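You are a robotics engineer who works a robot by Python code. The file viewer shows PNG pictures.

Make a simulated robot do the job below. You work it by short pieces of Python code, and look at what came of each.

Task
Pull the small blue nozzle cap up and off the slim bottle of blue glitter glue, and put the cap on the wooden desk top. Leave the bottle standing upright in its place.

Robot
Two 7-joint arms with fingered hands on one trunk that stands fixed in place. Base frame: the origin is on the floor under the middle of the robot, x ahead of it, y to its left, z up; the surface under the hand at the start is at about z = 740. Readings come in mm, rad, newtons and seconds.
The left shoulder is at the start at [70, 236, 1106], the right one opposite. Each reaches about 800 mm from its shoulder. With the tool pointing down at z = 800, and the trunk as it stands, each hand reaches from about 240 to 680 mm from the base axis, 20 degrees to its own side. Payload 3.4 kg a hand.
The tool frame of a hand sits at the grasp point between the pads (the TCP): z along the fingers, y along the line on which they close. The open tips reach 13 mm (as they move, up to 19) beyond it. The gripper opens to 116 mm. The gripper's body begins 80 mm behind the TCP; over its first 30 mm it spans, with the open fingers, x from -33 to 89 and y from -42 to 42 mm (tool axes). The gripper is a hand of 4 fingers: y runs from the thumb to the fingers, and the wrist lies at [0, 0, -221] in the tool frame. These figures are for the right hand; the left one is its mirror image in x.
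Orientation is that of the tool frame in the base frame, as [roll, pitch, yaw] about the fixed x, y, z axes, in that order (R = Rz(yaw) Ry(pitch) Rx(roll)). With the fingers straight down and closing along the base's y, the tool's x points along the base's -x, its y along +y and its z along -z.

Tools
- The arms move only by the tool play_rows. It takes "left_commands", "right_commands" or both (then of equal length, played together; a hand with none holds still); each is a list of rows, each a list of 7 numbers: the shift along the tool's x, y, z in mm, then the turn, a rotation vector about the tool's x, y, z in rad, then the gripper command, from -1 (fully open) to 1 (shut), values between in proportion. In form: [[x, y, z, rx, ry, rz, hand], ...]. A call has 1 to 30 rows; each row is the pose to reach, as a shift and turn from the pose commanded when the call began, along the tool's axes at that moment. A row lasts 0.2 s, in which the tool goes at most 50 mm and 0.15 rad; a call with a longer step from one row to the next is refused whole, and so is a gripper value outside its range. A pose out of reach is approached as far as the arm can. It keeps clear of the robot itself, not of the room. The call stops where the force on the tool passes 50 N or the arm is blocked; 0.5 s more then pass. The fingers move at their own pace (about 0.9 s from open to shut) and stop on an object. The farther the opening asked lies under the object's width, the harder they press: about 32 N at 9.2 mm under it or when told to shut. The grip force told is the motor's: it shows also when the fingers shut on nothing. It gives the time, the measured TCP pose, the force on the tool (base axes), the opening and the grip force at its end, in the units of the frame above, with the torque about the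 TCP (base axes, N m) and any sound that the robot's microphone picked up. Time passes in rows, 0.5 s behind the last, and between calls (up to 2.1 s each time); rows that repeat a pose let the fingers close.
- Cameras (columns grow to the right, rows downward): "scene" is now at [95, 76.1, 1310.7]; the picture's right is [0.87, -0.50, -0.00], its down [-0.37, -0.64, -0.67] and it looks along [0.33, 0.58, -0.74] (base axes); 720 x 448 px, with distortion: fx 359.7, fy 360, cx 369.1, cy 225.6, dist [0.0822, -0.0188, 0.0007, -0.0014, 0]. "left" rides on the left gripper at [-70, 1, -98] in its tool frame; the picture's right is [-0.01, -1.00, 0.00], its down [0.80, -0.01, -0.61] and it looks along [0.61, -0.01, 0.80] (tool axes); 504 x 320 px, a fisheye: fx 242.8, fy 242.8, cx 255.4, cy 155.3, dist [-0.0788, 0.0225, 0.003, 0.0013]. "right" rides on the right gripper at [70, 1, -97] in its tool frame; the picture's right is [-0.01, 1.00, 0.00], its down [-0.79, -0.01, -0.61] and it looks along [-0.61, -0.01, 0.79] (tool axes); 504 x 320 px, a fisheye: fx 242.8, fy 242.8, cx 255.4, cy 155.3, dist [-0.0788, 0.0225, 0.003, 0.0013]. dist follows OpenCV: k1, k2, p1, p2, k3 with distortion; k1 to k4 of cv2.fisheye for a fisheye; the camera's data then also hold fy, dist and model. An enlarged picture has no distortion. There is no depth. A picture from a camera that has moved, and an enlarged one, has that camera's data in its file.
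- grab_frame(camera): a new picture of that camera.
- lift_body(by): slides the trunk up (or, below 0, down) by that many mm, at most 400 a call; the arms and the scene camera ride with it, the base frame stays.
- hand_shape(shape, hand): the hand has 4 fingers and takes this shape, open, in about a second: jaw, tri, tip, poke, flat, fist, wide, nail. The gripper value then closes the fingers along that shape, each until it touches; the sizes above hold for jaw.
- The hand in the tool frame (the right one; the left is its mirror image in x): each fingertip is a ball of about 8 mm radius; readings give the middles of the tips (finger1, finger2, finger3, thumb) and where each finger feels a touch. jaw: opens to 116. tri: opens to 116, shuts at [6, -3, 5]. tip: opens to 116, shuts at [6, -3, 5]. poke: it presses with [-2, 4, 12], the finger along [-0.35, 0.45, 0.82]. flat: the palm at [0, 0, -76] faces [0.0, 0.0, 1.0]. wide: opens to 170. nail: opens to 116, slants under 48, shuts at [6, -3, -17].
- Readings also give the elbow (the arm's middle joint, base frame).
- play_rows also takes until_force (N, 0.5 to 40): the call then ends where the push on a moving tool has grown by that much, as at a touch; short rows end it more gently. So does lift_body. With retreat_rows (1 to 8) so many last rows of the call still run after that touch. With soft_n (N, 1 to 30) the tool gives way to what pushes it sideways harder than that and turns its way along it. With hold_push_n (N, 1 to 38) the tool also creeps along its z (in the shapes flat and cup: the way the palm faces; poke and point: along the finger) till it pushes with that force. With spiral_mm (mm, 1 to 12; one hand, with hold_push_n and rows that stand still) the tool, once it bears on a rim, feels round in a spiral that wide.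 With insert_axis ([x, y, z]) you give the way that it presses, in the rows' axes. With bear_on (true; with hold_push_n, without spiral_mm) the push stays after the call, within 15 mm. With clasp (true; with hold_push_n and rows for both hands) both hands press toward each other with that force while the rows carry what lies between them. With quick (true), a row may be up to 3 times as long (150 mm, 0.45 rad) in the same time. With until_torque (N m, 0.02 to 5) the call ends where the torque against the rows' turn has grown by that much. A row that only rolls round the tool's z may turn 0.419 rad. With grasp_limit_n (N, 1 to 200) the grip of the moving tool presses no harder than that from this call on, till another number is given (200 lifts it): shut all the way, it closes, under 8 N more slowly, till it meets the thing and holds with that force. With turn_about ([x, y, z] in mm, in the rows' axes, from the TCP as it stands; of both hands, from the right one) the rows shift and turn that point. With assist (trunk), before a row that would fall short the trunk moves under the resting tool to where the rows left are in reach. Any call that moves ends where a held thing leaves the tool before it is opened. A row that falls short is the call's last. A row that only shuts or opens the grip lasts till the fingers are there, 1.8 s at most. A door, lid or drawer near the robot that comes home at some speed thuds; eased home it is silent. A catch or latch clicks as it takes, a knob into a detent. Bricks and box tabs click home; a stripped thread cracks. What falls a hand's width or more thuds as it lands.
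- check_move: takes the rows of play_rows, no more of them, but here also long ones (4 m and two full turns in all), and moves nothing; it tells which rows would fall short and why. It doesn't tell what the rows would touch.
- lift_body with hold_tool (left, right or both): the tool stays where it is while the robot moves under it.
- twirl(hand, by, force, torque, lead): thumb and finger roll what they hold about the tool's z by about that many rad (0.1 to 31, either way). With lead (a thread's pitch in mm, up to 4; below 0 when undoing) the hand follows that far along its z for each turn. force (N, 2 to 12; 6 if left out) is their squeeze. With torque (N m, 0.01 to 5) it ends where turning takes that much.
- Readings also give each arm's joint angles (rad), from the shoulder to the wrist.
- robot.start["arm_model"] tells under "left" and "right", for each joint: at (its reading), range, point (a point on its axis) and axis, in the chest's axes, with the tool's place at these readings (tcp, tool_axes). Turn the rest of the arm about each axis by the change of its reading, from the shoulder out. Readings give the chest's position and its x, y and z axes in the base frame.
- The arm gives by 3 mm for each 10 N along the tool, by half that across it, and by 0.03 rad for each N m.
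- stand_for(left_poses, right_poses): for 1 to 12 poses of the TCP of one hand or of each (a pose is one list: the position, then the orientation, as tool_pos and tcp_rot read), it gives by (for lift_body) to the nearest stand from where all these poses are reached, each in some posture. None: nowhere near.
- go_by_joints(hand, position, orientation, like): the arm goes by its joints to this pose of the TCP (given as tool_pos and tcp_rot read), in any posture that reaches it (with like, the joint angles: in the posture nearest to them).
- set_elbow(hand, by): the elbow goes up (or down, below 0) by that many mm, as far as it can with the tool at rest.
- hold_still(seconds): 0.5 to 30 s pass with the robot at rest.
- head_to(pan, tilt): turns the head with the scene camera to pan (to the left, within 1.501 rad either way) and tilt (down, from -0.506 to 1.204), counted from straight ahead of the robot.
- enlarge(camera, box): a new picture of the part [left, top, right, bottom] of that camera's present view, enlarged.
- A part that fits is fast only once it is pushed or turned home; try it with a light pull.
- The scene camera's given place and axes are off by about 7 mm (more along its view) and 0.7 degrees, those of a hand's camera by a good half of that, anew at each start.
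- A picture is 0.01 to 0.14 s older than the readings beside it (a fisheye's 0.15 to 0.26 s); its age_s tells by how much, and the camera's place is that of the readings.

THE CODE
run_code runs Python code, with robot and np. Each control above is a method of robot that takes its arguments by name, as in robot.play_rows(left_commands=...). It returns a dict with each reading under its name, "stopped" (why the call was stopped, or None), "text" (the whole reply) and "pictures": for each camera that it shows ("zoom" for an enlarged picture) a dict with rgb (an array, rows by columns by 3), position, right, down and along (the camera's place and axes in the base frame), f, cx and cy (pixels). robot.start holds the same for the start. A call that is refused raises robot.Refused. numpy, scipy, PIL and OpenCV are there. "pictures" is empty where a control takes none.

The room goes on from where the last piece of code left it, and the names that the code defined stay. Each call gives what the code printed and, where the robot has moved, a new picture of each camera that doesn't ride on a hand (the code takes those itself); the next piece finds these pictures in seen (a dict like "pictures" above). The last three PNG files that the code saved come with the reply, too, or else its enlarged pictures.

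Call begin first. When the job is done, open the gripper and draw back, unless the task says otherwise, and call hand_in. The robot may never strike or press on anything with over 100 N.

Request:
begin()

```text
The code runs in /workdir/runs/start0.
time: 0.0
left_tool_pos: [336.2, 460.0, 1008.1]
left_tcp_rot: [-3.138, -0.002, -3.14]
left_ft_force: [0.0, 0.0, -0.8]
left_wrist_torque: [0.02, -0.02, 0.01]
left_gripper_width: 115.8
left_finger_force: 0.1
left_shape: jaw
left_fingertips: [[-18.8, 66.0, 5.3], [19.1, 66.0, 5.4], [19.1, -66.0, 5.0], [-18.6, -65.3, 5.6]]
left_joint angles: [-0.99, 1.438, 1.445, 1.972, 1.684, -2.014, 1.869]
left_elbow: [65.4, 510.1, 1098.9]
right_tool_pos: [449.5, 89.9, 1017.4]
right_tcp_rot: [3.141, -0.002, -3.141]
right_ft_force: [0.2, 0.0, 1.3]
right_wrist_torque: [-0.03, 0.02, 0.0]
right_gripper_width: 115.8
right_finger_force: 0.0
right_shape: jaw
right_fingertips: [[18.5, 66.0, 5.5], [-18.6, 65.7, 6.1], [-19.5, -65.3, 5.2], [19.0, -66.8, 4.7]]
right_joint angles: [1.555, -0.159, -1.08, 1.161, 1.342, -2.012, -0.307]
right_elbow: [335.6, -166.7, 1116.5]
trunk travel left (down, up): [-613.0, 327.0]
chest position: [1.7, 1.7, 1105.8]
chest axes: [[1.0, 0.0004, -0.0022], [-0.0004, 1.0, -0.0021], [0.0022, 0.0021, 1.0]]
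head pan, tilt: [1.051, 0.833]
at 0 s; pictures: scene
```

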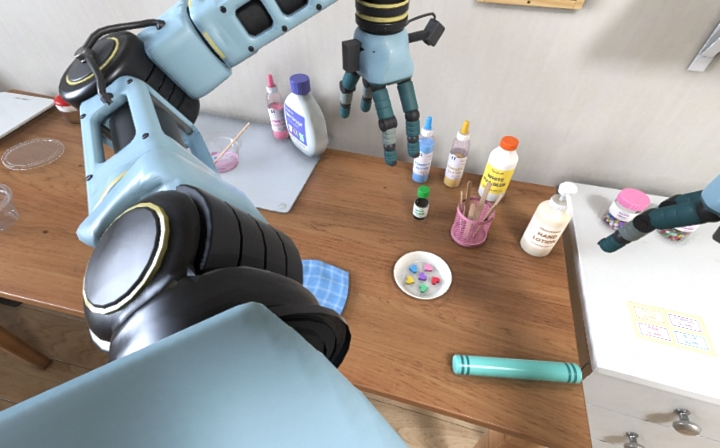

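```python
from PIL import Image
import json
print({k:v for k,v in robot.start.items() if k not in ('pictures','text')})
def save(p,name):
    Image.fromarray(np.asarray(p['rgb']).astype(np.uint8)).save(name)
def info(p): return {k:(np.round(v,4).tolist() if not isinstance(v,str) else v) for k,v in p.items() if k!='rgb'}
z=robot.enlarge(camera='scene',box=[370,90,590,270]); 
print(z['pictures'].keys())
p=z['pictures']['zoom']; save(p,'z.png'); print(info(p))
for c in ['left','right']:
    r=robot.grab_frame(camera=c); p=r['pictures'][c]; save(p,c+'.png'); print(info(p))
print(info(robot.start['pictures']['scene']))
```

```text
{'stopped': None, 'time': 0.0, 'left_tool_pos': [336.2, 460.0, 1008.1], 'left_tcp_rot': [-3.138, -0.002, -3.14], 'left_ft_force': [0.0, 0.0, -0.8], 'left_wrist_torque': [0.02, -0.02, 0.01], 'left_gripper_width': 115.8, 'left_finger_force': 0.1, 'left_shape': 'jaw', 'left_fingertips': [[-18.8, 66.0, 5.3], [19.1, 66.0, 5.4], [19.1, -66.0, 5.0], [-18.6, -65.3, 5.6]], 'left_joint angles': [-0.99, 1.438, 1.445, 1.972, 1.684, -2.014, 1.869], 'left_elbow': [65.4, 510.1, 1098.9], 'right_tool_pos': [449.5, 89.9, 1017.4], 'right_tcp_rot': [3.141, -0.002, -3.141], 'right_ft_force': [0.2, 0.0, 1.3], 'right_wrist_torque': [-0.03, 0.02, 0.0], 'right_gripper_width': 115.8, 'right_finger_force': 0.0, 'right_shape': 'jaw', 'right_fingertips': [[18.5, 66.0, 5.5], [-18.6, 65.7, 6.1], [-19.5, -65.3, 5.2], [19.0, -66.8, 4.7]], 'right_joint angles': [1.555, -0.159, -1.08, 1.161, 1.342, -2.012, -0.307], 'right_elbow': [335.6, -166.7, 1116.5], 'trunk travel left (down, up)': [-613.0, 327.0], 'chest position': [1.7, 1.7, 1105.8], 'chest axes': [[1.0, 0.0004, -0.0022], [-0.0004, 1.0, -0.0021], [0.0022, 0.0021, 1.0]], 'head pan, tilt': [1.051, 0.833], 'arm_model': {'left': {'at':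 [-0.98908, 1.43745, 1.44478, 1.97292, 1.68372, -2.01341, 1.86977], 'range': [[-1.15192, 2.96706], [-0.40143, 2.56563], [-2.56563, 2.56563], [0.03491, 2.51327], [-2.86234, 2.86234], [-2.00713, 2.00713], [-3.00197, 3.00197]], 'point': [[67.5, 166.9, 0.6], [67.5, 233.8, 0.7], [58.4, 315.1, -5.1], [62.7, 508.7, -6.2], [153.5, 510.3, 38.6], [331.4, 455.1, 127.4], [331.6, 455.3, 72.4]], 'axis': [[0.0, -1.0, -0.0021], [0.5513, 0.0017, -0.8343], [0.1109, -0.9913, 0.0712], [0.443, -0.0149, -0.8964], [-0.8621, 0.2675, -0.4304], [-0.2945, -0.9556, -0.0041], [-0.0035, -0.0032, 1.0]], 'slides': [False, False, False, False, False, False, False], 'tcp': [332.2, 455.8, -94.0], 'tool_axes': [[-1.0, 0.0, -0.0035], [0.0, 1.0, 0.0032], [0.0035, 0.0032, -1.0]]}, 'right': {'at': [1.55509, -0.15935, -1.07966, 1.16012, 1.34286, -2.01254, -0.30648], 'range': [[-1.15192, 2.96706], [-0.40143, 2.56563], [-2.56563, 2.56563], [0.03491, 2.51327], [-2.86234, 2.86234], [-2.00713, 2.00713], [-3.00197, 3.00197]], 'point': [[67.5, -171.5, -0.1], [67.5, -238.4, -0.3], [148.5, -225.4, -1.3], [333.7, -170.1, 9.8], [387.6, -92.2, 45.8], [443.7, 85.4, 134.7], [443.8, 85.5, 79.7]], 'axis': [[0.0, -1.0, -0.0021], [-0.0135, 0.0021, -0.9999], [0.9872, 0.1587, -0.013], [0.0868, -0.4675, 0.8797], [0.2717, 0.8607, 0.4306], [0.9533, -0.3021, 0.0023], [0.0032, 0.0026, -1.0]], 'slides': [False, False, False, False, False, False, False], 'tcp': [444.4, 85.9, -86.7], 'tool_axes': [[-1.0, 0.0004, -0.0032], [0.0004, 1.0, 0.0026], [0.0032, 0.0026, -1.0]]}}}
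dict_keys(['zoom'])
{'position': [95.0, 76.1, 1310.7], 'right': [0.8676, -0.4973, -0.0009], 'down': [-0.3696, -0.6436, -0.6703], 'along': [0.3327, 0.5818, -0.7421], 'f': 907.3, 'cx': 87.2, 'cy': 338.3, 'age_s': 0.123}
{'position': [406.1, 461.6, 1105.8], 'right': [0.0093, -1.0, 0.0011], 'down': [-0.7949, -0.0067, 0.6067], 'along': [-0.6067, -0.0065, -0.7949], 'f': 242.8, 'cx': 255.4, 'cy': 155.3, 'fy': 242.8, 'dist': [-0.0788, 0.0225, 0.003, 0.0013], 'model': 'fisheye', 'age_s': 0.207}
{'position': [380.8, 91.8, 1114.4], 'right': [0.0095, 1.0, -0.0015], 'down': [0.7949, -0.0067, 0.6068], 'along': [0.6066, -0.0069, -0.7949], 'f': 242.8, 'cx': 255.4, 'cy': 155.3, 'fy': 242.8, 'dist': [-0.0788, 0.0225, 0.003, 0.0013], 'model': 'fisheye', 'age_s': 0.181}
{'position': [95.0, 76.1, 1310.7], 'right': [0.8676, -0.4973, -0.0009], 'down': [-0.3696, -0.6436, -0.6703], 'along': [0.3327, 0.5818, -0.7421], 'f': 359.7, 'cx': 369.1, 'cy': 225.6, 'fy': 360.0, 'dist': [0.0822, -0.0188, 0.0007, -0.0014, 0.0], 'model': 'radial', 'age_s': 0.123}
at 0 s; pictures: z.png, left.png, right.png
```

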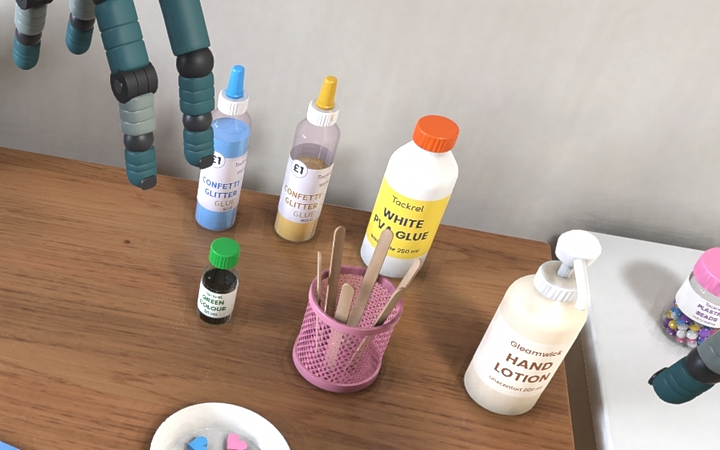

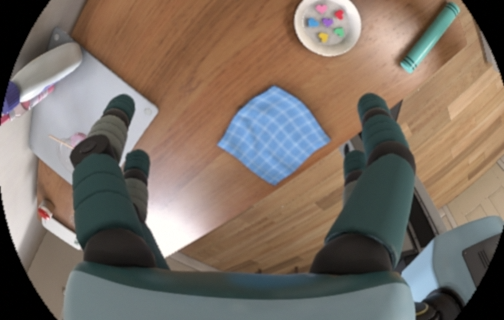

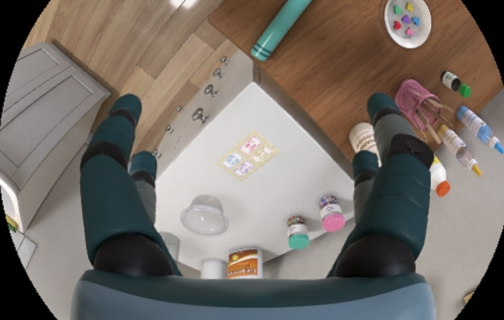

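```python
import cv2
from scipy.spatial.transform import Rotation as Rot
def ray(p,u,v):
    fx=p['f']; fy=p.get('fy',fx)
    K=np.array([[fx,0,p['cx']],[0,fy,p['cy']],[0,0,1.]])
    pt=np.array([[[u,v]]],float)
    m=p.get('model')
    if m=='fisheye': q=cv2.fisheye.undistortPoints(pt,K,np.array(p['dist'],float))[0,0]
    elif m=='radial': q=cv2.undistortPoints(pt,K,np.array(p['dist'],float))[0,0]
    else: q=[(u-p['cx'])/fx,(v-p['cy'])/fy]
    d=q[0]*np.array(p['right'])+q[1]*np.array(p['down'])+np.array(p['along'])
    return np.array(p['position'],float),d/np.linalg.norm(d)
def onz(p,u,v,z):
    o,d=ray(p,u,v); return o+d*(z-o[2])/d[2]
def tri(rs):
    A=np.zeros((3,3));b=np.zeros(3)
    for o,d in rs:
        M=np.eye(3)-np.outer(d,d);A+=M;b+=M@o
    x=np.linalg.solve(A,b)
    return x,[round(float(np.linalg.norm(np.cross(x-o,d))),1) for o,d in rs]
def proj(p,X):
    X=np.array(X,float)-np.array(p['position']); c=np.array([X@p['right'],X@p['down'],X@p['along']])
    fx=p['f']; fy=p.get('fy',fx)
    K=np.array([[fx,0,p['cx']],[0,fy,p['cy']],[0,0,1.]])
    m=p.get('model')
    if m=='fisheye': return cv2.fisheye.projectPoints(c.reshape(1,1,3),np.zeros(3),np.zeros(3),K,np.array(p['dist'],float))[0][0,0]
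    if m=='radial': return cv2.projectPoints(c.reshape(1,1,3),np.zeros(3),np.zeros(3),K,np.array(p['dist'],float))[0][0,0]
    return np.array([fx*c[0]/c[2]+p['cx'],fy*c[1]/c[2]+p['cy']])
def zoom(cam,box,name=None):
    p=robot.enlarge(camera=cam,box=box)['pictures']['zoom']
    if name: save(p,name)
    return p
np.set_printoptions(precision=1,suppress=True)
z0=z['pictures']['zoom']
s0=robot.start['pictures']['scene']
for n,uv in dict(blue=(216,219),gold=(296,228),pva=(393,258),green=(215,313),pot=(336,365),lotion=(500,385)).items(): print(n,onz(z0,*uv,740))
for n,uv in dict(backL=(335,150),backR=(565,188),frontR=(589,444),front=(350,385),dish=(423,278),rollL=(455,368),rollR=(580,375),cloth=(350,272),cloth2=(340,315),board=(288,211)).items(): print(n,onz(s0,*uv,740))
zr=zoom('right',[384,50,504,200],'zr.png'); print(info(zr))
zs=zoom('scene',[390,105,480,195],'zs.png'); print(info(zs))
```

```text
blue [535.1 596.  740. ]
gold [593.6 547.3 740. ]
pva [644.6 469.7 740. ]
green [461.9 493.9 740. ]
pot [514.2 395.5 740. ]
lotion [615.3 312.9 740. ]
backL [406.2 799.9 740. ]
backR [801.1 399.9 740. ]
frontR [411.   34.7 740. ]
front [164.8 256.7 740. ]
dish [372.9 357.7 740. ]
rollL [318.6 198.  740. ]
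rollR [477.   99.5 740. ]
cloth [259.8 438.1 740. ]
cloth2 [203.  367.2 740. ]
board [217.2 650.4 740. ]
{'position': [380.8, 91.8, 1114.4], 'right': [0.0095, 1.0, -0.0015], 'down': [0.7949, -0.0067, 0.6068], 'along': [0.6066, -0.0069, -0.7949], 'f': 202.3, 'cx': 70.1, 'cy': 433.5, 'age_s': 0.181}
{'position': [95.0, 76.1, 1310.7], 'right': [0.8676, -0.4973, -0.0009], 'down': [-0.3696, -0.6436, -0.6703], 'along': [0.3327, 0.5818, -0.7421], 'f': 1815.5, 'cx': 29.6, 'cy': 603.2, 'age_s': 0.123}
at 0 s; pictures: zr.png, zs.png
```

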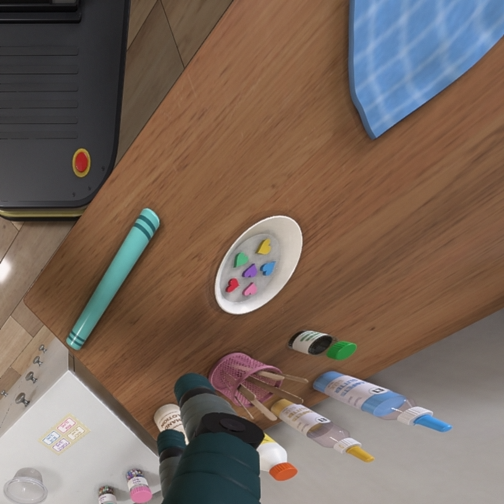

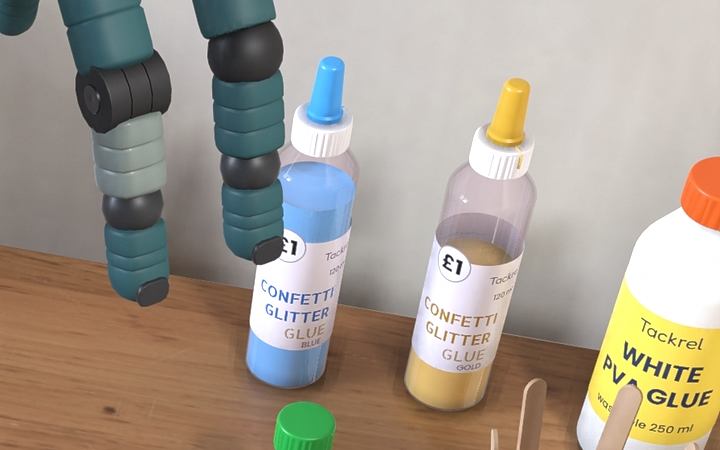

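```python
print('tip',tri([ray(zs,332,60),ray(zr,449,428)]))
print('cap bottom',tri([ray(zs,324,118),ray(zr,417,420)]))
print('gold tip',tri([ray(zs,517,83),ray(zr,372,459)]))
print('green top',tri([ray(zs,305,419),ray(zr,345,351)]))
print('pva top',tri([ray(z0,437,125),ray(zr,286,472)]))
print('red heart',tri([ray(s0,435,280),ray(zr,232,286)]))
print('base',onz(zs,286,367,740), onz(zr,322,381,740))
print(robot.start['pictures'].keys())
```

```text
tip (array([549.7, 611.9, 889.2]), [1.9, 1.9])
cap bottom (array([557. , 619.8, 855.6]), [0.3, 0.3])
gold tip (array([609.4, 561.2, 887.6]), [1.2, 1.2])
green top (array([472.4, 506.2, 798.8]), [3.5, 3.5])
pva top (array([670.9, 490.3, 860.6]), [2.7, 2.7])
red heart (array([392.7, 343.6, 730.3]), [3.7, 3.7])
base [533.5 594.8 740. ] [542.5 578.3 740. ]
dict_keys(['scene', 'right', 'left'])
at 0 s; pictures: none, as the robot has not moved
```

```python
last=dict(robot.start)
def upd(r):
    for k,v in r.items():
        if k not in('pictures','text'): last[k]=v
    return r
def pose(h): return np.array(last[h+'_tool_pos'],float), Rot.from_euler('xyz',last[h+'_tcp_rot']).as_matrix()
def RL(a,p,roll=0):
    a=np.radians(a);p=np.radians(p)
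    zt=np.array([np.cos(a)*np.cos(p),np.sin(a)*np.cos(p),-np.sin(p)])
    xt=np.array([-np.cos(a)*np.sin(p),-np.sin(a)*np.sin(p),-np.cos(p)])
    R=np.column_stack([xt,np.cross(zt,xt),zt])
    return R@Rot.from_euler('z',roll,degrees=True).as_matrix()
def eul(R): return Rot.from_matrix(R).as_euler('xyz').tolist()
grip={'left':-1.,'right':-1.}
def mkrows(h,P,R=None,g=None,step=25,astep=0.1,n=None,tail=0):
    p0,R0=pose(h)
    if R is None: R=R0
    if g is None: g=grip[h]
    d=R0.T@(np.array(P,float)-p0); rv=Rot.from_matrix(R0.T@R).as_rotvec()
    if n is None: n=int(max(1,np.ceil(np.linalg.norm(d)/step),np.ceil(np.linalg.norm(rv)/astep)))
    rows=[[*(d*(i+1)/n),*(rv*(i+1)/n),g] for i in range(n)]
    rows+= [rows[-1]]*tail
    return [[float(x) for x in r] for r in rows]
def show(h,r=None):
    print(h,'pos',last[h+'_tool_pos'],'rot',last[h+'_tcp_rot'],'F',last[h+'_ft_force'],'T',last[h+'_wrist_torque'],'w',last[h+'_gripper_width'],'gf',last[h+'_finger_force'],'q',last[h+'_joint angles'],'elb',last[h+'_elbow'], 'stopped',last.get('stopped'))
def move(h,P,R=None,g=None,step=25,astep=0.1,n=None,tail=0,**kw):
    rows=mkrows(h,P,R,g,step,astep,n,tail)
    r=upd(robot.play_rows(**{h+'_commands':rows},**kw))
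    if g is not None: grip[h]=g
    show(h); return r
def chk(h,P,R=None):
    rows=mkrows(h,P,R,step=50,astep=0.15)
    r=robot.check_move(**{h+'_commands':rows}); return r['text']
for a,p in [(15,10),(25,10),(25,15),(35,15),(45,20)]:
    R=RL(a,p)
    r=robot.stand_for(left_poses=[[540,598,815]+eul(R)])
    print(a,p,r['text'])
print(chk('left',[400,530,900],RL(25,15)))
```

```text
15 10 by: -100.0
25 10 by: 0.0
25 15 by: 0.0
35 15 by: 0.0
45 20 by: 0.0
every row is in reach
left fingertips at the last pose, as now bent (base frame): [[381.0, 593.0, 919.0], [372.0, 589.0, 883.0], [427.0, 469.0, 882.0], [436.0, 473.0, 919.0]]
at 0 s; pictures: scene
```

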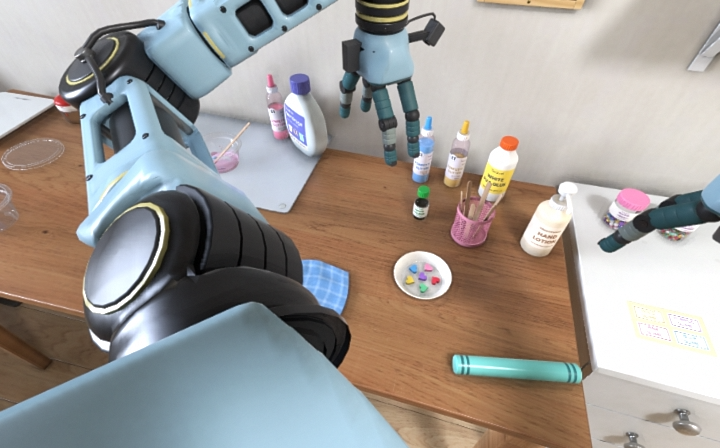

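```python
r=move('left',[410,535,930],RL(25,20),step=20,astep=0.09)
def grab(c,name=None):
    p=robot.grab_frame(camera=c)['pictures'][c]
    if name: save(p,name)
    return p
l1=grab('left','l1.png'); print(info(l1))
```

```text
left pos [410.2, 534.1, 933.4] rot [3.138, 1.218, -2.708] F [-0.2, -0.5, -0.8] T [0.0, 0.01, 0.03] w 115.8 gf 0.1 q [-0.696, 0.492, 0.833, 2.356, 0.471, -0.78, 1.974] elb [-59.5, 382.5, 916.3] stopped None
{'position': [349.8, 507.7, 1032.0], 'right': [0.4253, -0.905, 0.0077], 'down': [-0.7625, -0.3628, -0.5358], 'along': [0.4878, 0.222, -0.8443], 'f': 242.8, 'cx': 255.4, 'cy': 155.3, 'fy': 242.8, 'dist': [-0.0788, 0.0225, 0.003, 0.0013], 'model': 'fisheye', 'age_s': 0.213}
at 5 s; pictures: scene, l1.png
```

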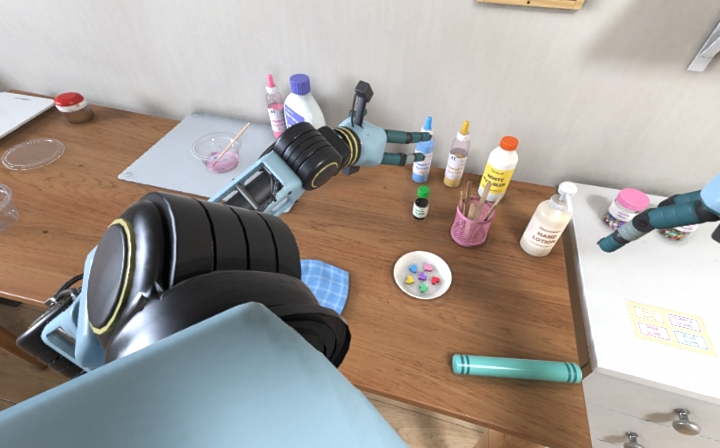

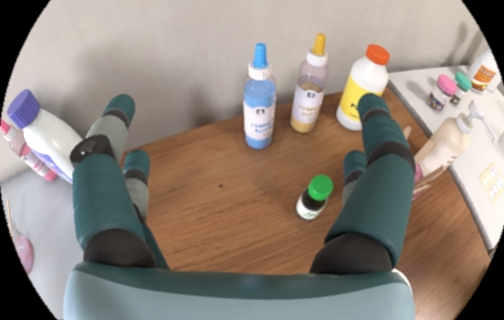

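```python
zl=zoom('left',[200,25,350,165],'zl.png'); print(info(zl))
zl2=zoom('left',[270,150,370,240],'zl2.png'); print(info(zl2))
```

```text
{'position': [349.8, 507.7, 1032.0], 'right': [0.4253, -0.905, 0.0077], 'down': [-0.7625, -0.3628, -0.5358], 'along': [0.4878, 0.222, -0.8443], 'f': 675.0, 'cx': 180.0, 'cy': 460.4, 'age_s': 0.213}
{'position': [349.8, 507.7, 1032.0], 'right': [0.4253, -0.905, 0.0077], 'down': [-0.7625, -0.3628, -0.5358], 'along': [0.4878, 0.222, -0.8443], 'f': 1023.0, 'cx': -62.0, 'cy': 55.3, 'age_s': 0.213}
at 5 s; pictures: zl.png, zl2.png
```

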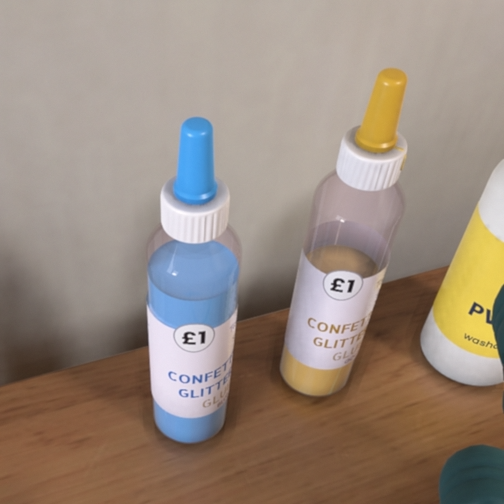

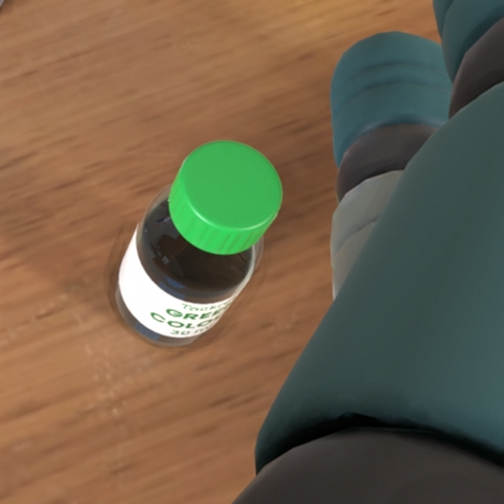

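```python
print('tip',tri([ray(zs,332,61),ray(zr,449,428),ray(zl,197,125)]), tri([ray(zs,332,61),ray(zl,197,125)]), tri([ray(zr,449,428),ray(zl,197,125)]))
print('capbot',tri([ray(zs,324,115),ray(zr,417,420),ray(zl,196,191)]))
print('base',tri([ray(zs,286,367),ray(zl,189,417)]), onz(zl,189,417,740))
print('gold tip',tri([ray(zs,517,83),ray(zr,372,459),ray(zl,393,76)]))
print('green top',tri([ray(zs,305,419),ray(zr,345,351),ray(zl2,231,185)]))
print('pva top',tri([ray(z0,437,125),ray(zr,286,472),ray(l1,378,52)]))
for uv in [(0,388),(140,349),(440,268)]: print('back edge',onz(zl,*uv,740))
for uv in [(130,150),(388,72)]: print('back edge',onz(l1,*uv,740))
```

```text
tip (array([541.6, 593.6, 900.7]), [5.2, 4.8, 4.6]) (array([527.3, 584.3, 913.6]), [1.3, 1.3]) (array([543.7, 591.5, 900. ]), [3.7, 3.7])
capbot (array([546.7, 596.6, 871.7]), [7.3, 4.8, 5.2])
base (array([534. , 589.5, 747.8]), [5.2, 5.2]) [545.4 591.8 740. ]
gold tip (array([597.4, 542.7, 901.2]), [5.0, 5.2, 4.6])
green top (array([467.2, 490.2, 814. ]), [6.9, 5.4, 5.3])
pva top (array([651.1, 468.9, 880. ]), [5.4, 6.9, 5.0])
back edge [518.6 693.6 740. ]
back edge [577.  637.2 740. ]
back edge [718.3 497.9 740. ]
back edge [440.3 772.5 740. ]
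back edge [865.9 399.8 740. ]
at 5 s; pictures: none, as the robot has not moved
```

```python
def zat(cam,X,half,name=None,base=None):
    b=base or grab(cam)
    u,v=proj(b,X); H,W=b['rgb'].shape[:2]
    box=[int(max(0,u-half)),int(max(0,v-half)),int(min(W,u+half)),int(min(H,v+half))]
    return zoom(cam,box,name)
r=move('left',[410,610,900],RL(0,10),step=20,astep=0.09)
l2=grab('left'); zl_2=zat('left',[555,580,835],85,'a.png',l2); print(info(zl_2))
r=move('left',[455,480,935],RL(52,15),step=20,astep=0.09)
l3=grab('left'); zl_3=zat('left',[555,580,835],85,'b.png',l3); print(info(zl_3))
Image.fromarray(np.vstack([l2['rgb'],l3['rgb']]).astype(np.uint8)).save('c.png')
```

```text
left pos [409.2, 611.1, 899.4] rot [3.132, 1.4, 3.129] F [-0.4, 0.3, 0.4] T [-0.02, 0.01, 0.01] w 115.8 gf 0.1 q [-0.648, 0.614, 0.942, 1.691, 2.04, -0.684, 0.368] elb [-41.9, 411.7, 924.3] stopped None
{'position': [324.3, 611.5, 984.7], 'right': [-0.0007, -1.0, 0.0074], 'down': [-0.7335, -0.0046, -0.6797], 'along': [0.6797, -0.0059, -0.7335], 'f': 556.8, 'cx': 163.7, 'cy': 441.3, 'age_s': 0.209}
left pos [455.7, 477.2, 934.9] rot [-3.124, 1.314, -2.215] F [-0.3, -0.3, -0.4] T [-0.03, 0.01, -0.02] w 115.8 gf 0.1 q [-0.047, -0.164, 0.326, 2.311, -0.721, -0.995, 2.025] elb [84.6, 200.1, 835.5] stopped None
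{'position': [408.9, 417.9, 1027.4], 'right': [0.7909, -0.6118, 0.0141], 'down': [-0.4764, -0.63, -0.6133], 'along': [0.3841, 0.4784, -0.7897], 'f': 591.8, 'cx': 216.3, 'cy': 395.3, 'age_s': 0.185}
at 9 s; pictures: scene, a.png, b.png, c.png
```

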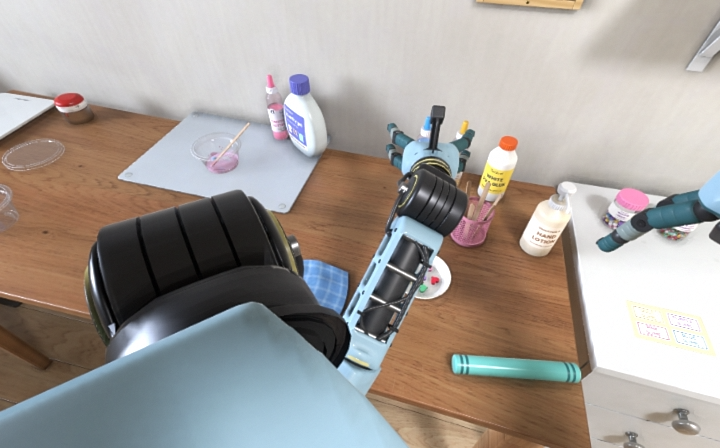

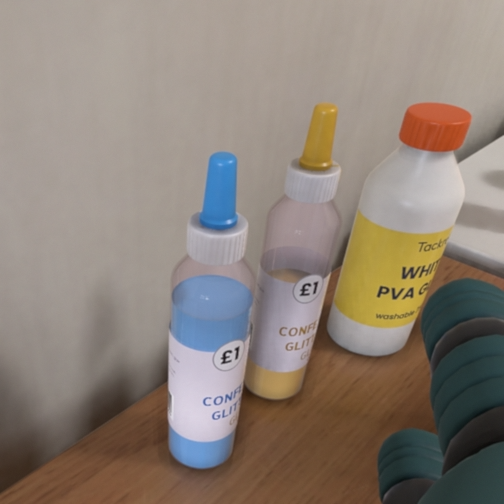

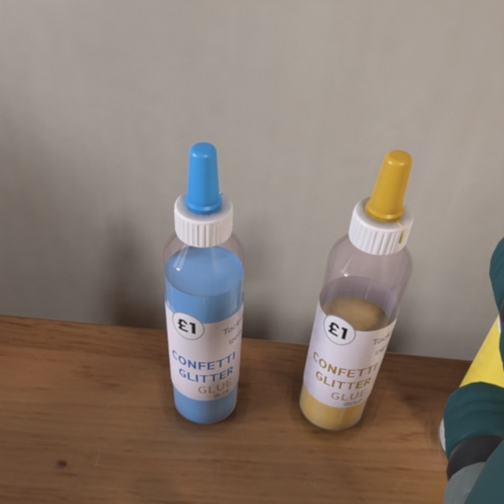

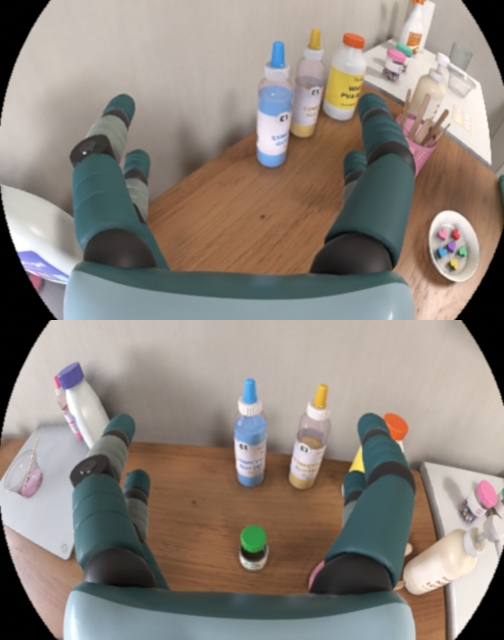

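```python
from scipy.optimize import least_squares
obs={'tip':[(zl,197,124),(zl_2,223,156),(zl_3,203,148)],
     'capbot':[(zl,196,191),(zl_2,218,221),(zl_3,204,204)],
     'base':[(zl,189,417),(zl_2,201,445),(zl_3,206,401)],
     'gtip':[(zl,393,75),(zl_2,326,107),(zl_3,399,157)],
     'gcapbot':[(zl,377,140),(zl_2,316,163),(zl_3,385,209)],
     'green':[(zl2,231,185),(l3,253,536-320)],
     'knot':[(l1,221,185),(l2,262,217),(l3,195,503-320)],
     'pva':[(l1,378,52),(zl_2,439,112),(l3,395,421-320)],
     'pound':[(zl,194,336),(zl_2,230,356),(zl_3,187,325)],
     'gpound':[(zl,342,285),(zl_2,309,289),(zl_3,338,329)]}
for k,v in obs.items(): print(k,tri([ray(*o) for o in v]))
def corr(p,c):
    q=dict(p); Rc=np.column_stack([p['right'],p['down'],p['along']])
    q['position']=np.array(p['position'])+Rc@c[:3]
    Rn=Rc@Rot.from_rotvec(c[3:]).as_matrix(); q['right'],q['down'],q['along']=Rn[:,0],Rn[:,1],Rn[:,2]
    return q
def res(c):
    out=list(c[:3]/3.)+list(c[3:]/0.006)
    for k,v in obs.items():
        rs=[ray(corr(o[0],c),o[1],o[2]) for o in v]; x,_=tri(rs)
        for o,d in rs: out+=list(np.cross(x-o,d)/0.7)
    return np.array(out)
cL=least_squares(res,np.zeros(6),x_scale=[1,1,1,.002,.002,.002]).x; print(cL[:3],np.degrees(cL[3:]).round(2).tolist())
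for k,v in obs.items(): print(k,tri([ray(corr(o[0],cL),o[1],o[2]) for o in v]))
```

```text
tip (array([537.6, 589.2, 907.3]), [1.2, 0.2, 1.0])
capbot (array([537.9, 589. , 882.7]), [1.2, 0.2, 1.1])
base (array([538.2, 588.1, 749.7]), [1.0, 0.9, 1.8])
gtip (array([594.1, 540.6, 906.9]), [1.1, 0.1, 1.0])
gcapbot (array([593.8, 540.1, 883.9]), [0.7, 0.1, 0.6])
green (array([464.6, 487.9, 825.3]), [1.8, 1.8])
knot (array([451.6, 602.2, 746.5]), [2.4, 0.3, 2.7])
pva (array([643.5, 468.9, 890. ]), [1.0, 0.7, 0.5])
pound (array([521.5, 580.6, 828.7]), [1.6, 0.4, 1.3])
gpound (array([575.9, 535.7, 828.8]), [1.1, 0.2, 1.0])
[1.5 5.4 7.5] [-0.14, 0.4, -0.03]
tip (array([539.1, 586.3, 897.5]), [0.6, 0.3, 0.3])
capbot (array([539.5, 586. , 872.9]), [0.6, 0.3, 0.3])
base (array([540. , 584.5, 739.4]), [0.5, 0.3, 0.5])
gtip (array([595. , 537.5, 897.7]), [0.7, 0.5, 0.3])
gcapbot (array([594.8, 536.9, 874.7]), [0.3, 0.5, 0.2])
green (array([465.9, 485.1, 816.1]), [0.7, 0.7])
knot (array([453.4, 599.1, 735.7]), [1.5, 0.4, 1.2])
pva (array([643.6, 465.7, 881.5]), [1.1, 0.3, 1.0])
pound (array([523.1, 577.4, 818.8]), [0.9, 0.7, 0.2])
gpound (array([577.1, 532.2, 819.6]), [0.5, 0.7, 0.2])
at 9 s; pictures: none, as the robot has not moved
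```

```python
r=upd(robot.hand_shape(shape='tip',hand='right')); print(r['text'])
def RR(a,p,roll=0): return RL(a,p,180+roll)   # right hand, camera on top
r=move('right',pose('right')[0],g=-0.3,n=1,tail=3); print(last['right_fingertips'])
save(grab('right'),'a.png')
r=move('right',pose('right')[0],g=0.72,n=1,tail=3); print(last['right_fingertips'])
save(grab('right'),'b.png')
for P,a,p in [((420,210,760),55,60),((420,210,920),55,60),((420,210,760),70,60),((400,200,760),55,75),((400,200,760),55,90)]:
    print(P,a,p,robot.stand_for(right_poses=[list(P)+eul(RR(a,p))])['text'])
for P,a,p in [((539,586,808),12,6),((539,586,808),15,8),((420,210,830),-30,6),((420,210,830),-50,6)]:
    print(P,a,p,robot.stand_for(left_poses=[list(P)+eul(RL(a,p))])['text'])
```

```text
time: 10.3
left_tool_pos: [455.8, 477.2, 934.7]
left_tcp_rot: [-3.126, 1.313, -2.218]
left_ft_force: [0.0, 0.6, 0.5]
left_wrist_torque: [0.0, -0.01, 0.0]
left_gripper_width: 115.8
left_finger_force: 0.0
left_shape: jaw
left_fingertips: [[-18.8, 66.0, 5.3], [19.1, 66.0, 5.4], [19.1, -66.0, 5.0], [-18.6, -65.3, 5.6]]
left_joint angles: [-0.049, -0.161, 0.326, 2.311, -0.719, -0.995, 2.025]
left_elbow: [84.6, 200.1, 835.5]
right_tool_pos: [449.5, 89.9, 1017.3]
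right_tcp_rot: [3.141, -0.002, -3.141]
right_ft_force: [0.5, -0.2, 0.2]
right_wrist_torque: [0.02, 0.0, 0.0]
right_gripper_width: 115.8
right_finger_force: 0.0
right_shape: tip
right_fingertips: [[18.5, 66.0, 5.5], [-18.6, 65.7, 6.1], [-19.5, -65.3, 5.2], [19.0, -66.8, 4.7]]
right_joint angles: [1.555, -0.166, -1.082, 1.154, 1.342, -2.012, -0.307]
right_elbow: [334.4, -165.1, 1118.5]
trunk travel left (down, up): [-613.0, 327.0]
chest position: [2.1, 0.7, 1108.0]
chest axes: [[1.0, 0.0, -0.0023], [0.0, 1.0, -0.001], [0.0023, 0.001, 1.0]]
head pan, tilt: [1.051, 0.833]
right pos [447.1, 88.7, 1017.4] rot [3.141, -0.002, -3.141] F [-0.1, -0.3, -0.5] T [0.03, 0.01, -0.02] w 74.9 gf 0.1 q [1.553, -0.161, -1.08, 1.162, 1.342, -2.014, -0.302] elb [334.4, -167.3, 1116.5] stopped None
[[18.4, 46.2, 5.3], [-19.3, 45.8, 4.7], [-19.7, -46.5, 4.9], [18.7, -46.7, 4.0]]
right pos [447.4, 89.2, 1018.0] rot [-3.14, -0.002, -3.141] F [-1.5, -0.7, 0.4] T [0.01, 0.05, 0.0] w 15.9 gf 0.0 q [1.553, -0.159, -1.079, 1.164, 1.344, -2.016, -0.304] elb [334.2, -169.7, 1117.5] stopped None
[[18.6, 16.2, 3.7], [-19.6, 15.4, 4.2], [-20.2, -16.4, 4.0], [18.8, -15.8, 4.2]]
(420, 210, 760) 55 60 by: -100.0
(420, 210, 920) 55 60 by: 0.0
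(420, 210, 760) 70 60 by: -100.0
(400, 200, 760) 55 75 by: -100.0
(400, 200, 760) 55 90 by: None
(539, 586, 808) 12 6 by: -100.0
(539, 586, 808) 15 8 by: -100.0
(420, 210, 830) -30 6 by: 0.0
(420, 210, 830) -50 6 by: 0.0
at 15 s; pictures: scene, a.png, b.png
```

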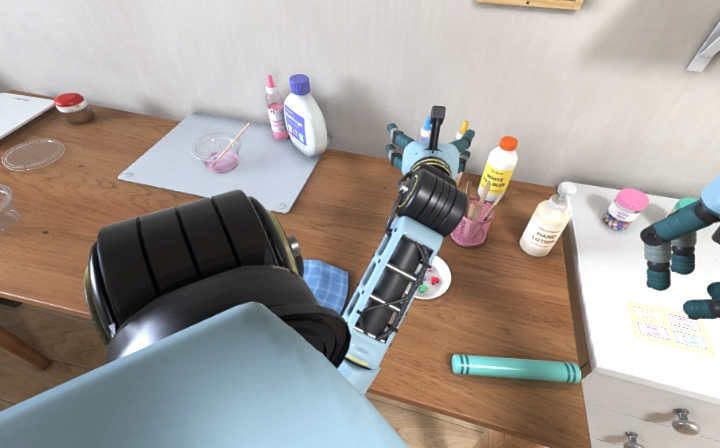

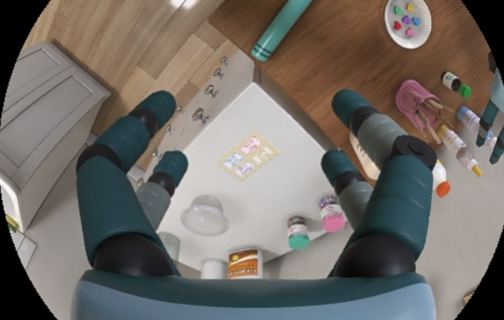

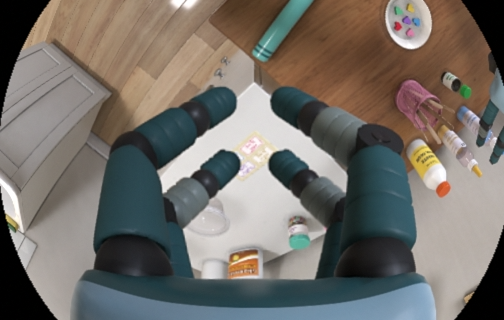

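```python
ims=[]
P0=pose('right')[0]
for g in [0.85,1.0]:
    r=move('right',pose('right')[0],g=g,n=1,tail=4); print(last['right_fingertips'],last['right_shape'])
    ims.append(grab('right')['rgb'])
print(r['text'])
r=move('right',pose('right')[0],g=-1,n=1,tail=3)
r=upd(robot.hand_shape(shape='nail',hand='right'))
for g in [0.4,0.75]:
    r=move('right',pose('right')[0],g=g,n=1,tail=4); print(last['right_fingertips'],last['right_shape'])
    ims.append(grab('right')['rgb'])
Image.fromarray(np.vstack([np.hstack(ims[:2]),np.hstack(ims[2:])]).astype(np.uint8)).save('c.png')
```

```text
right pos [447.4, 89.2, 1018.0] rot [3.141, -0.002, -3.141] F [0.3, 0.0, -0.4] T [-0.01, -0.02, 0.01] w 7.8 gf 0.1 q [1.553, -0.159, -1.079, 1.164, 1.344, -2.016, -0.304] elb [334.2, -169.7, 1117.5] stopped None
[[18.8, 11.8, 3.9], [-18.9, 12.4, 4.8], [-19.5, -11.8, 4.4], [19.1, -12.3, 5.0]] tip
right pos [447.4, 89.2, 1018.0] rot [3.141, -0.002, -3.141] F [-0.6, -0.1, 0.7] T [0.04, 0.01, 0.0] w 0.1 gf 32.6 q [1.553, -0.159, -1.079, 1.164, 1.344, -2.016, -0.304] elb [334.2, -169.7, 1117.5] stopped None
[[20.0, 5.9, 5.7], [-19.0, 5.2, 4.0], [-19.2, -4.7, 4.0], [19.3, -2.1, 2.8]] tip
time: 17.6
left_tool_pos: [455.8, 477.2, 934.7]
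left_tcp_rot: [-3.126, 1.313, -2.218]
left_ft_force: [-0.2, -0.4, 0.4]
left_mean force: [-0.07, -0.07, -0.01]
left_wrist_torque: [0.0, -0.06, 0.03]
left_gripper_width: 115.8
left_finger_force: 0.2
left_shape: jaw
left_fingertips: [[-18.8, 66.0, 5.3], [19.1, 66.0, 5.4], [19.1, -66.0, 5.0], [-18.6, -65.3, 5.6]]
left_joint angles: [-0.047, -0.161, 0.326, 2.311, -0.719, -0.995, 2.025]
left_elbow: [84.6, 200.1, 835.5]
right_tool_pos: [447.4, 89.2, 1018.0]
right_tcp_rot: [3.141, -0.002, -3.141]
right_ft_force: [-0.6, -0.1, 0.7]
right_mean force: [-0.19, -0.12, -0.1]
right_wrist_torque: [0.04, 0.01, 0.0]
right_gripper_width: 0.1
right_finger_force: 32.6
right_shape: tip
right_fingertips: [[20.0, 5.9, 5.7], [-19.0, 5.2, 4.0], [-19.2, -4.7, 4.0], [19.3, -2.1, 2.8]]
right_joint angles: [1.553, -0.159, -1.079, 1.164, 1.344, -2.016, -0.304]
right_elbow: [334.2, -169.7, 1117.5]
right joints allow a turn about the tool's z of: [3.316, -2.618]
trunk travel left (down, up): [-613.0, 327.0]
chest position: [2.1, 0.7, 1108.0]
chest axes: [[1.0, 0.0, -0.0023], [0.0, 1.0, -0.001], [0.0023, 0.001, 1.0]]
head pan, tilt: [1.051, 0.833]
right pos [447.4, 89.2, 1018.0] rot [-3.14, -0.002, -3.141] F [-0.1, 0.3, 0.4] T [-0.03, 0.0, 0.01] w 115.3 gf 0.2 q [1.553, -0.159, -1.079, 1.164, 1.344, -2.016, -0.304] elb [334.2, -169.7, 1117.5] stopped None
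right pos [447.4, 89.2, 1018.0] rot [-3.14, -0.002, -3.141] F [-0.2, -0.9, 0.5] T [0.03, -0.01, 0.0] w 33.9 gf 0.0 q [1.553, -0.159, -1.079, 1.164, 1.344, -2.016, -0.304] elb [334.2, -169.7, 1117.5] stopped None
[[18.4, 25.1, -17.0], [-19.4, 25.4, -17.1], [-18.7, -25.3, -16.4], [19.1, -25.2, -17.0]] nail
right pos [447.4, 89.2, 1018.0] rot [-3.14, -0.002, -3.141] F [0.5, 0.3, -0.1] T [-0.01, -0.01, 0.0] w 13.7 gf 0.0 q [1.553, -0.159, -1.079, 1.164, 1.344, -2.016, -0.304] elb [334.2, -169.7, 1117.5] stopped None
[[18.3, 15.0, -18.2], [-19.2, 14.5, -17.7], [-19.1, -15.3, -18.0], [18.8, -14.4, -17.3]] nail
at 24 s; pictures: scene, c.png
```

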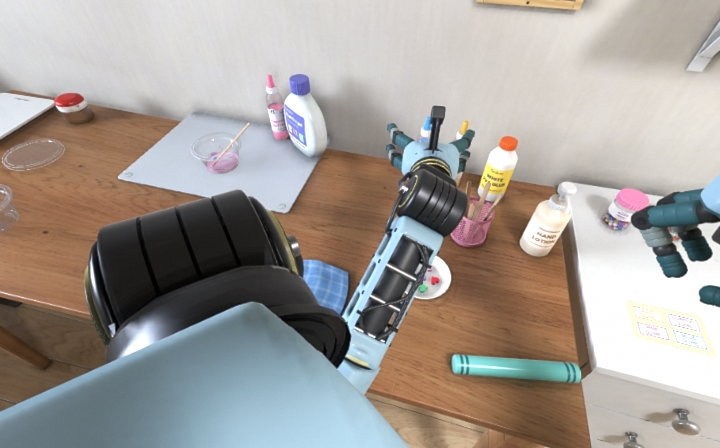

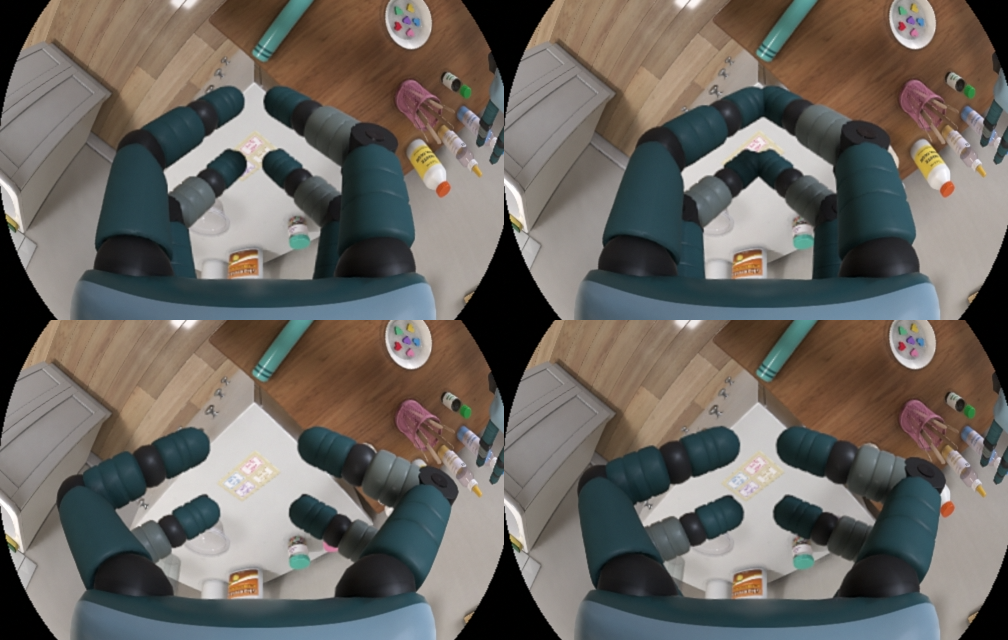

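```python
r=move('right',pose('right')[0],g=-1,n=1,tail=3)
r=upd(robot.hand_shape(shape='jaw',hand='right'))
AM=robot.start['arm_model']
def fk(h,q,chest=None):
    m=AM[h]; C=np.array(chest if chest is not None else last['chest position'],float)
    R=np.eye(3);t=np.zeros(3);pts=[]
    for i in range(7):
        a=np.array(m['axis'][i]);a=a/np.linalg.norm(a);p=np.array(m['point'][i])
        pts.append(R@p+t+C)
        Ri=Rot.from_rotvec(a*(q[i]-m['at'][i])).as_matrix()
        t=R@(p-Ri@p)+t; R=R@Ri
    return R@np.array(m['tcp'])+t+C, R@np.array(m['tool_axes']).T, np.array(pts)
for h in ['left','right']:
    P,R,pts=fk(h,last[h+'_joint angles']); print(P,pose(h)[0],np.degrees(Rot.from_matrix(R.T@pose(h)[1]).magnitude()),pts[3])
def ik(h,P,R,q0,chest=None,ez=None):
    rg=np.array(AM[h]['range'])
    def f(q):
        p,Rr,pts=fk(h,q,chest)
        o=list(p-P)+list(200*Rot.from_matrix(Rr.T@R).as_rotvec())
        if ez is not None: o.append(0.05*(pts[3][2]-ez))
        else: o+=list(0.3*(q-q0))
        return o
    s=least_squares(f,np.clip(q0,rg[:,0]+1e-3,rg[:,1]-1e-3),bounds=(rg[:,0],rg[:,1]))
    p,Rr,pts=fk(h,s.x,chest)
    return np.round(s.x,2).tolist(),round(float(np.linalg.norm(s.fun[:6])),1),pts[3].round(),pts[5].round()
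q0=np.array([-0.648, 0.614, 0.942, 1.691, 2.04, -0.684, 0.368])
for dz in [0,-50,-100]:
  for a,p in [(15,0),(15,5),(20,3)]:
    for ez in [800,900,980]:
        print(dz,a,p,ez,ik('left',np.array([535,585,808.]),RL(a,p),q0,[2,1,1107+dz],ez+dz/2))
```

```text
right pos [447.4, 89.2, 1018.0] rot [-3.14, -0.002, -3.141] F [-0.7, 0.7, -0.8] T [-0.04, 0.0, 0.03] w 115.0 gf 0.0 q [1.553, -0.159, -1.079, 1.164, 1.344, -2.016, -0.304] elb [334.2, -169.7, 1117.5] stopped None
[454.6 475.2 939.5] [455.8 477.2 934.7] 0.3691598547742483 [ 84.6 200.3 836.2]
[ 445.3   86.3 1021. ] [ 447.4   89.2 1018. ] 0.2035666136480221 [ 335.8 -169.5 1117.3]
0 15 0 800 ([0.13, 0.15, 0.85, 1.34, 1.61, -0.6, -0.05], 0.0, array([124., 298., 846.]), array([321., 528., 808.]))
0 15 0 900 ([-0.16, 0.55, 0.37, 1.34, 2.86, -0.24, -0.73], 0.1, array([ 60., 387., 879.]), array([321., 528., 808.]))
0 15 0 980 ([-0.16, 0.55, 0.37, 1.34, 2.86, -0.24, -0.72], 0.3, array([ 60., 388., 879.]), array([321., 528., 808.]))
0 15 5 800 ([0.13, 0.15, 0.85, 1.41, 1.37, -0.61, 0.19], 0.0, array([123., 297., 845.]), array([322., 528., 827.]))
0 15 5 900 ([-0.22, 0.65, 0.31, 1.4, 2.86, -0.11, -0.61], 0.0, array([ 50., 408., 895.]), array([322., 528., 827.]))
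0 15 5 980 ([-0.22, 0.65, 0.31, 1.41, 2.86, -0.11, -0.61], 0.3, array([ 50., 408., 895.]), array([322., 528., 828.]))
0 20 3 800 ([-0.13, 0.44, 0.44, 1.43, -0.98, 0.11, 3.0], 0.3, array([ 63., 364., 865.]), array([327., 509., 819.]))
0 20 3 900 ([-0.23, 0.69, 0.22, 1.43, 1.26, 0.17, 1.06], 0.0, array([ 49., 414., 900.]), array([327., 509., 820.]))
0 20 3 980 ([-0.22, 1.12, -0.27, 1.43, 1.81, 0.56, 1.01], 0.0, array([ 70., 478., 980.]), array([327., 509., 820.]))
-50 15 0 800 ([0.13, 0.15, 0.85, 1.51, 1.37, -0.61, 0.24], 0.0, array([123., 297., 795.]), array([321., 528., 808.]))
-50 15 0 900 ([-0.25, 0.65, 0.38, 1.51, 2.86, -0.1, -0.6], 0.1, array([ 43., 409., 847.]), array([321., 528., 808.]))
-50 15 0 980 ([-0.25, 0.65, 0.38, 1.51, 2.86, -0.1, -0.6], 0.4, array([ 43., 410., 847.]), array([321., 528., 808.]))
-50 15 5 800 ([0.13, 0.15, 0.85, 1.56, 1.16, -0.66, 0.45], 0.0, array([124., 298., 796.]), array([322., 528., 827.]))
-50 15 5 900 ([-0.33, 0.78, 0.34, 1.56, -0.6, -0.02, 3.0], 0.0, array([ 35., 435., 872.]), array([322., 528., 827.]))
-50 15 5 980 ([-0.48, 1.18, 0.09, 1.56, 1.83, 0.38, 1.0], 0.0, array([ 48., 489., 955.]), array([322., 528., 827.]))
-50 20 3 800 ([0.11, 0.12, 0.81, 1.59, 1.13, -0.52, 0.47], 0.0, array([119., 288., 793.]), array([327., 509., 820.]))
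-50 20 3 900 ([-0.28, 0.68, 0.34, 1.59, -0.7, -0.1, 3.0], 0.1, array([ 39., 416., 853.]), array([327., 509., 820.]))
-50 20 3 980 ([-0.28, 0.69, 0.34, 1.59, -0.69, -0.1, 3.0], 0.6, array([ 39., 417., 854.]), array([327., 510., 820.]))
-100 15 0 800 ([0.04, 0.26, 0.75, 1.65, 1.23, -0.54, 0.58], 0.0, array([100., 326., 750.]), array([321., 528., 808.]))
-100 15 0 900 ([-0.42, 0.9, 0.36, 1.65, 1.83, 0.13, 0.7], 0.0, array([ 28., 456., 850.]), array([321., 528., 808.]))
-100 15 0 980 ([-0.67, 1.26, 0.27, 1.65, 1.87, 0.46, 1.02], 0.0, array([ 43., 497., 930.]), array([321., 528., 808.]))
-100 15 5 800 ([-0.45, 0.93, 0.41, 1.69, 2.86, 0.12, -0.3], 0.7, array([ 26., 461., 857.]), array([322., 528., 826.]))
-100 15 5 900 ([-0.45, 0.93, 0.41, 1.69, 2.86, 0.13, -0.29], 0.1, array([ 26., 462., 858.]), array([322., 528., 827.]))
-100 15 5 980 ([-0.72, 1.23, 0.38, 1.69, 2.11, 0.33, 0.78], 0.0, array([ 37., 497., 930.]), array([322., 528., 827.]))
-100 20 3 800 ([-0.35, 0.79, 0.4, 1.72, 2.86, 0.2, -0.44], 0.5, array([ 31., 438., 827.]), array([327., 509., 819.]))
-100 20 3 900 ([-0.4, 0.87, 0.37, 1.72, -0.5, -0.23, 3.0], 0.0, array([ 29., 451., 843.]), array([327., 509., 820.]))
-100 20 3 980 ([-0.66, 1.25, 0.29, 1.72, 2.24, 0.49, 0.67], 0.0, array([ 43., 497., 930.]), array([327., 509., 820.]))
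at 27 s; pictures: scene
```

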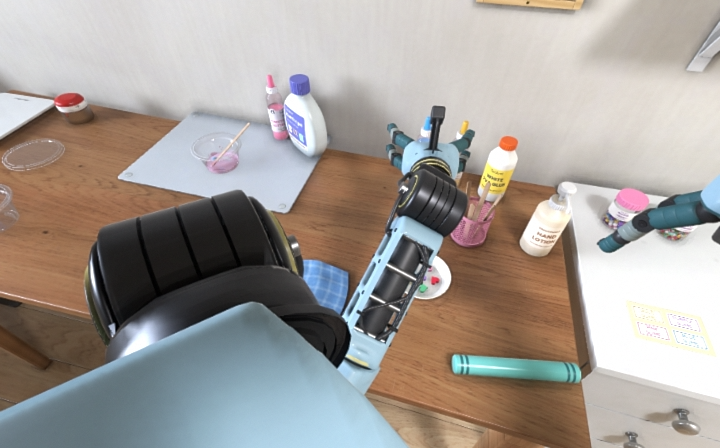

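```python
B=np.array([539.3,586.0]); YA=9; PI=4
Rg=RL(YA,PI); dirh=np.array([np.cos(np.radians(YA)),np.sin(np.radians(YA))])
pre=np.r_[B-100*dirh,895]
print(chk('left',pre,Rg))
r=move('left',pre,Rg,g=-0.12,step=15,astep=0.07)
print(chk('left',np.r_[B-4*dirh,812],Rg))
l4=grab('left','a.png'); print(last['left_fingertips'])
print(proj(corr(l4,cL),[539.3,586,897.5]))
```

```text
every row is in reach
left fingertips at the last pose, as now bent (base frame): [[436.0, 638.0, 914.0], [434.0, 638.0, 876.0], [454.0, 508.0, 875.0], [457.0, 508.0, 913.0]]
left pos [441.7, 572.0, 893.7] rot [-3.134, 1.497, -2.978] F [0.6, -1.0, 0.0] T [-0.03, 0.03, 0.02] w 64.6 gf 0.0 q [-0.962, 0.819, 0.717, 1.874, 0.653, 0.155, 1.97] elb [-61.9, 449.4, 992.0] stopped None
every row is in reach
left fingertips at the last pose, as now bent (base frame): [[533.0, 626.0, 832.0], [530.0, 626.0, 794.0], [543.0, 547.0, 794.0], [547.0, 546.0, 832.0]]
[[-19.3, 39.9, 4.2], [19.4, 39.7, 3.7], [19.1, -40.1, 3.5], [-18.8, -40.9, 4.9]]
[253.8  59. ]
at 30 s; pictures: scene, a.png
```

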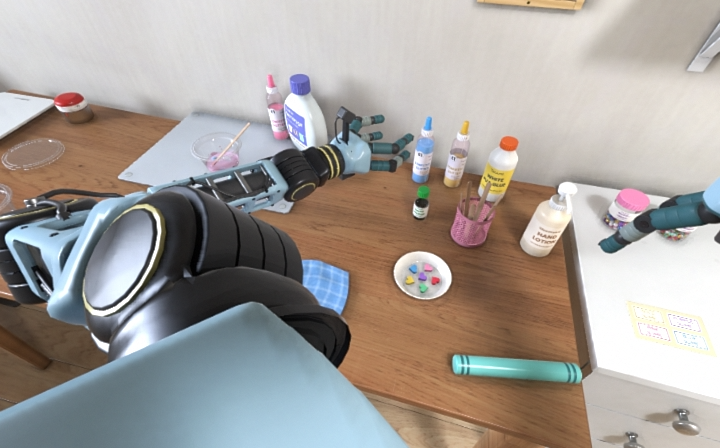

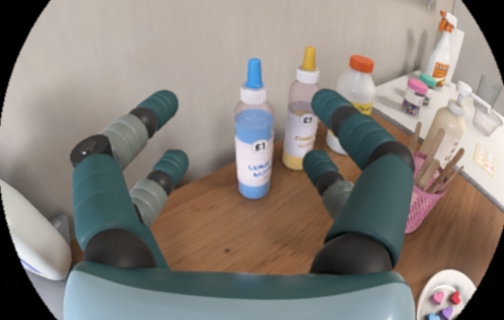

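```python
from PIL import ImageDraw
def tips(h):
    P,R=pose(h); return [P+R@np.array(t) for t in last[h+'_fingertips']]
def overlay(p,c,pts,rads,name,scale=2):
    q=corr(p,c) if c is not None else p
    im=Image.fromarray(np.asarray(p['rgb']).astype(np.uint8)); im=im.resize((im.width*scale,im.height*scale),Image.LANCZOS); d=ImageDraw.Draw(im)
    for X,rr in zip(pts,rads):
        X=np.array(X,float); v=X-q['position']; v/=np.linalg.norm(v); a=np.cross(v,[0.3,0.5,0.8]); a/=np.linalg.norm(a); b=np.cross(v,a)
        pl=[tuple((proj(q,X+rr*(np.cos(t)*a+np.sin(t)*b))+0.5)*scale) for t in np.linspace(0,2*np.pi,25)]
        d.line(pl,fill=(255,0,0),width=1)
    im.save(name)
r=move('left',np.r_[B-35*dirh,868],Rg,step=10)
l5=grab('left')
overlay(l5,cL,tips('left')+[[*B,897.5],[*B,873],[*B,740]],[8]*4+[5,7,18],'a.png')
```

```text
left pos [502.9, 581.3, 870.2] rot [3.078, 1.504, -3.054] F [0.4, 0.4, 1.0] T [0.04, 0.01, 0.03] w 64.6 gf 0.0 q [-0.614, 0.916, 0.443, 1.642, 0.656, 0.152, 1.918] elb [-1.2, 463.0, 964.5] stopped None
at 32 s; pictures: scene, a.png
```

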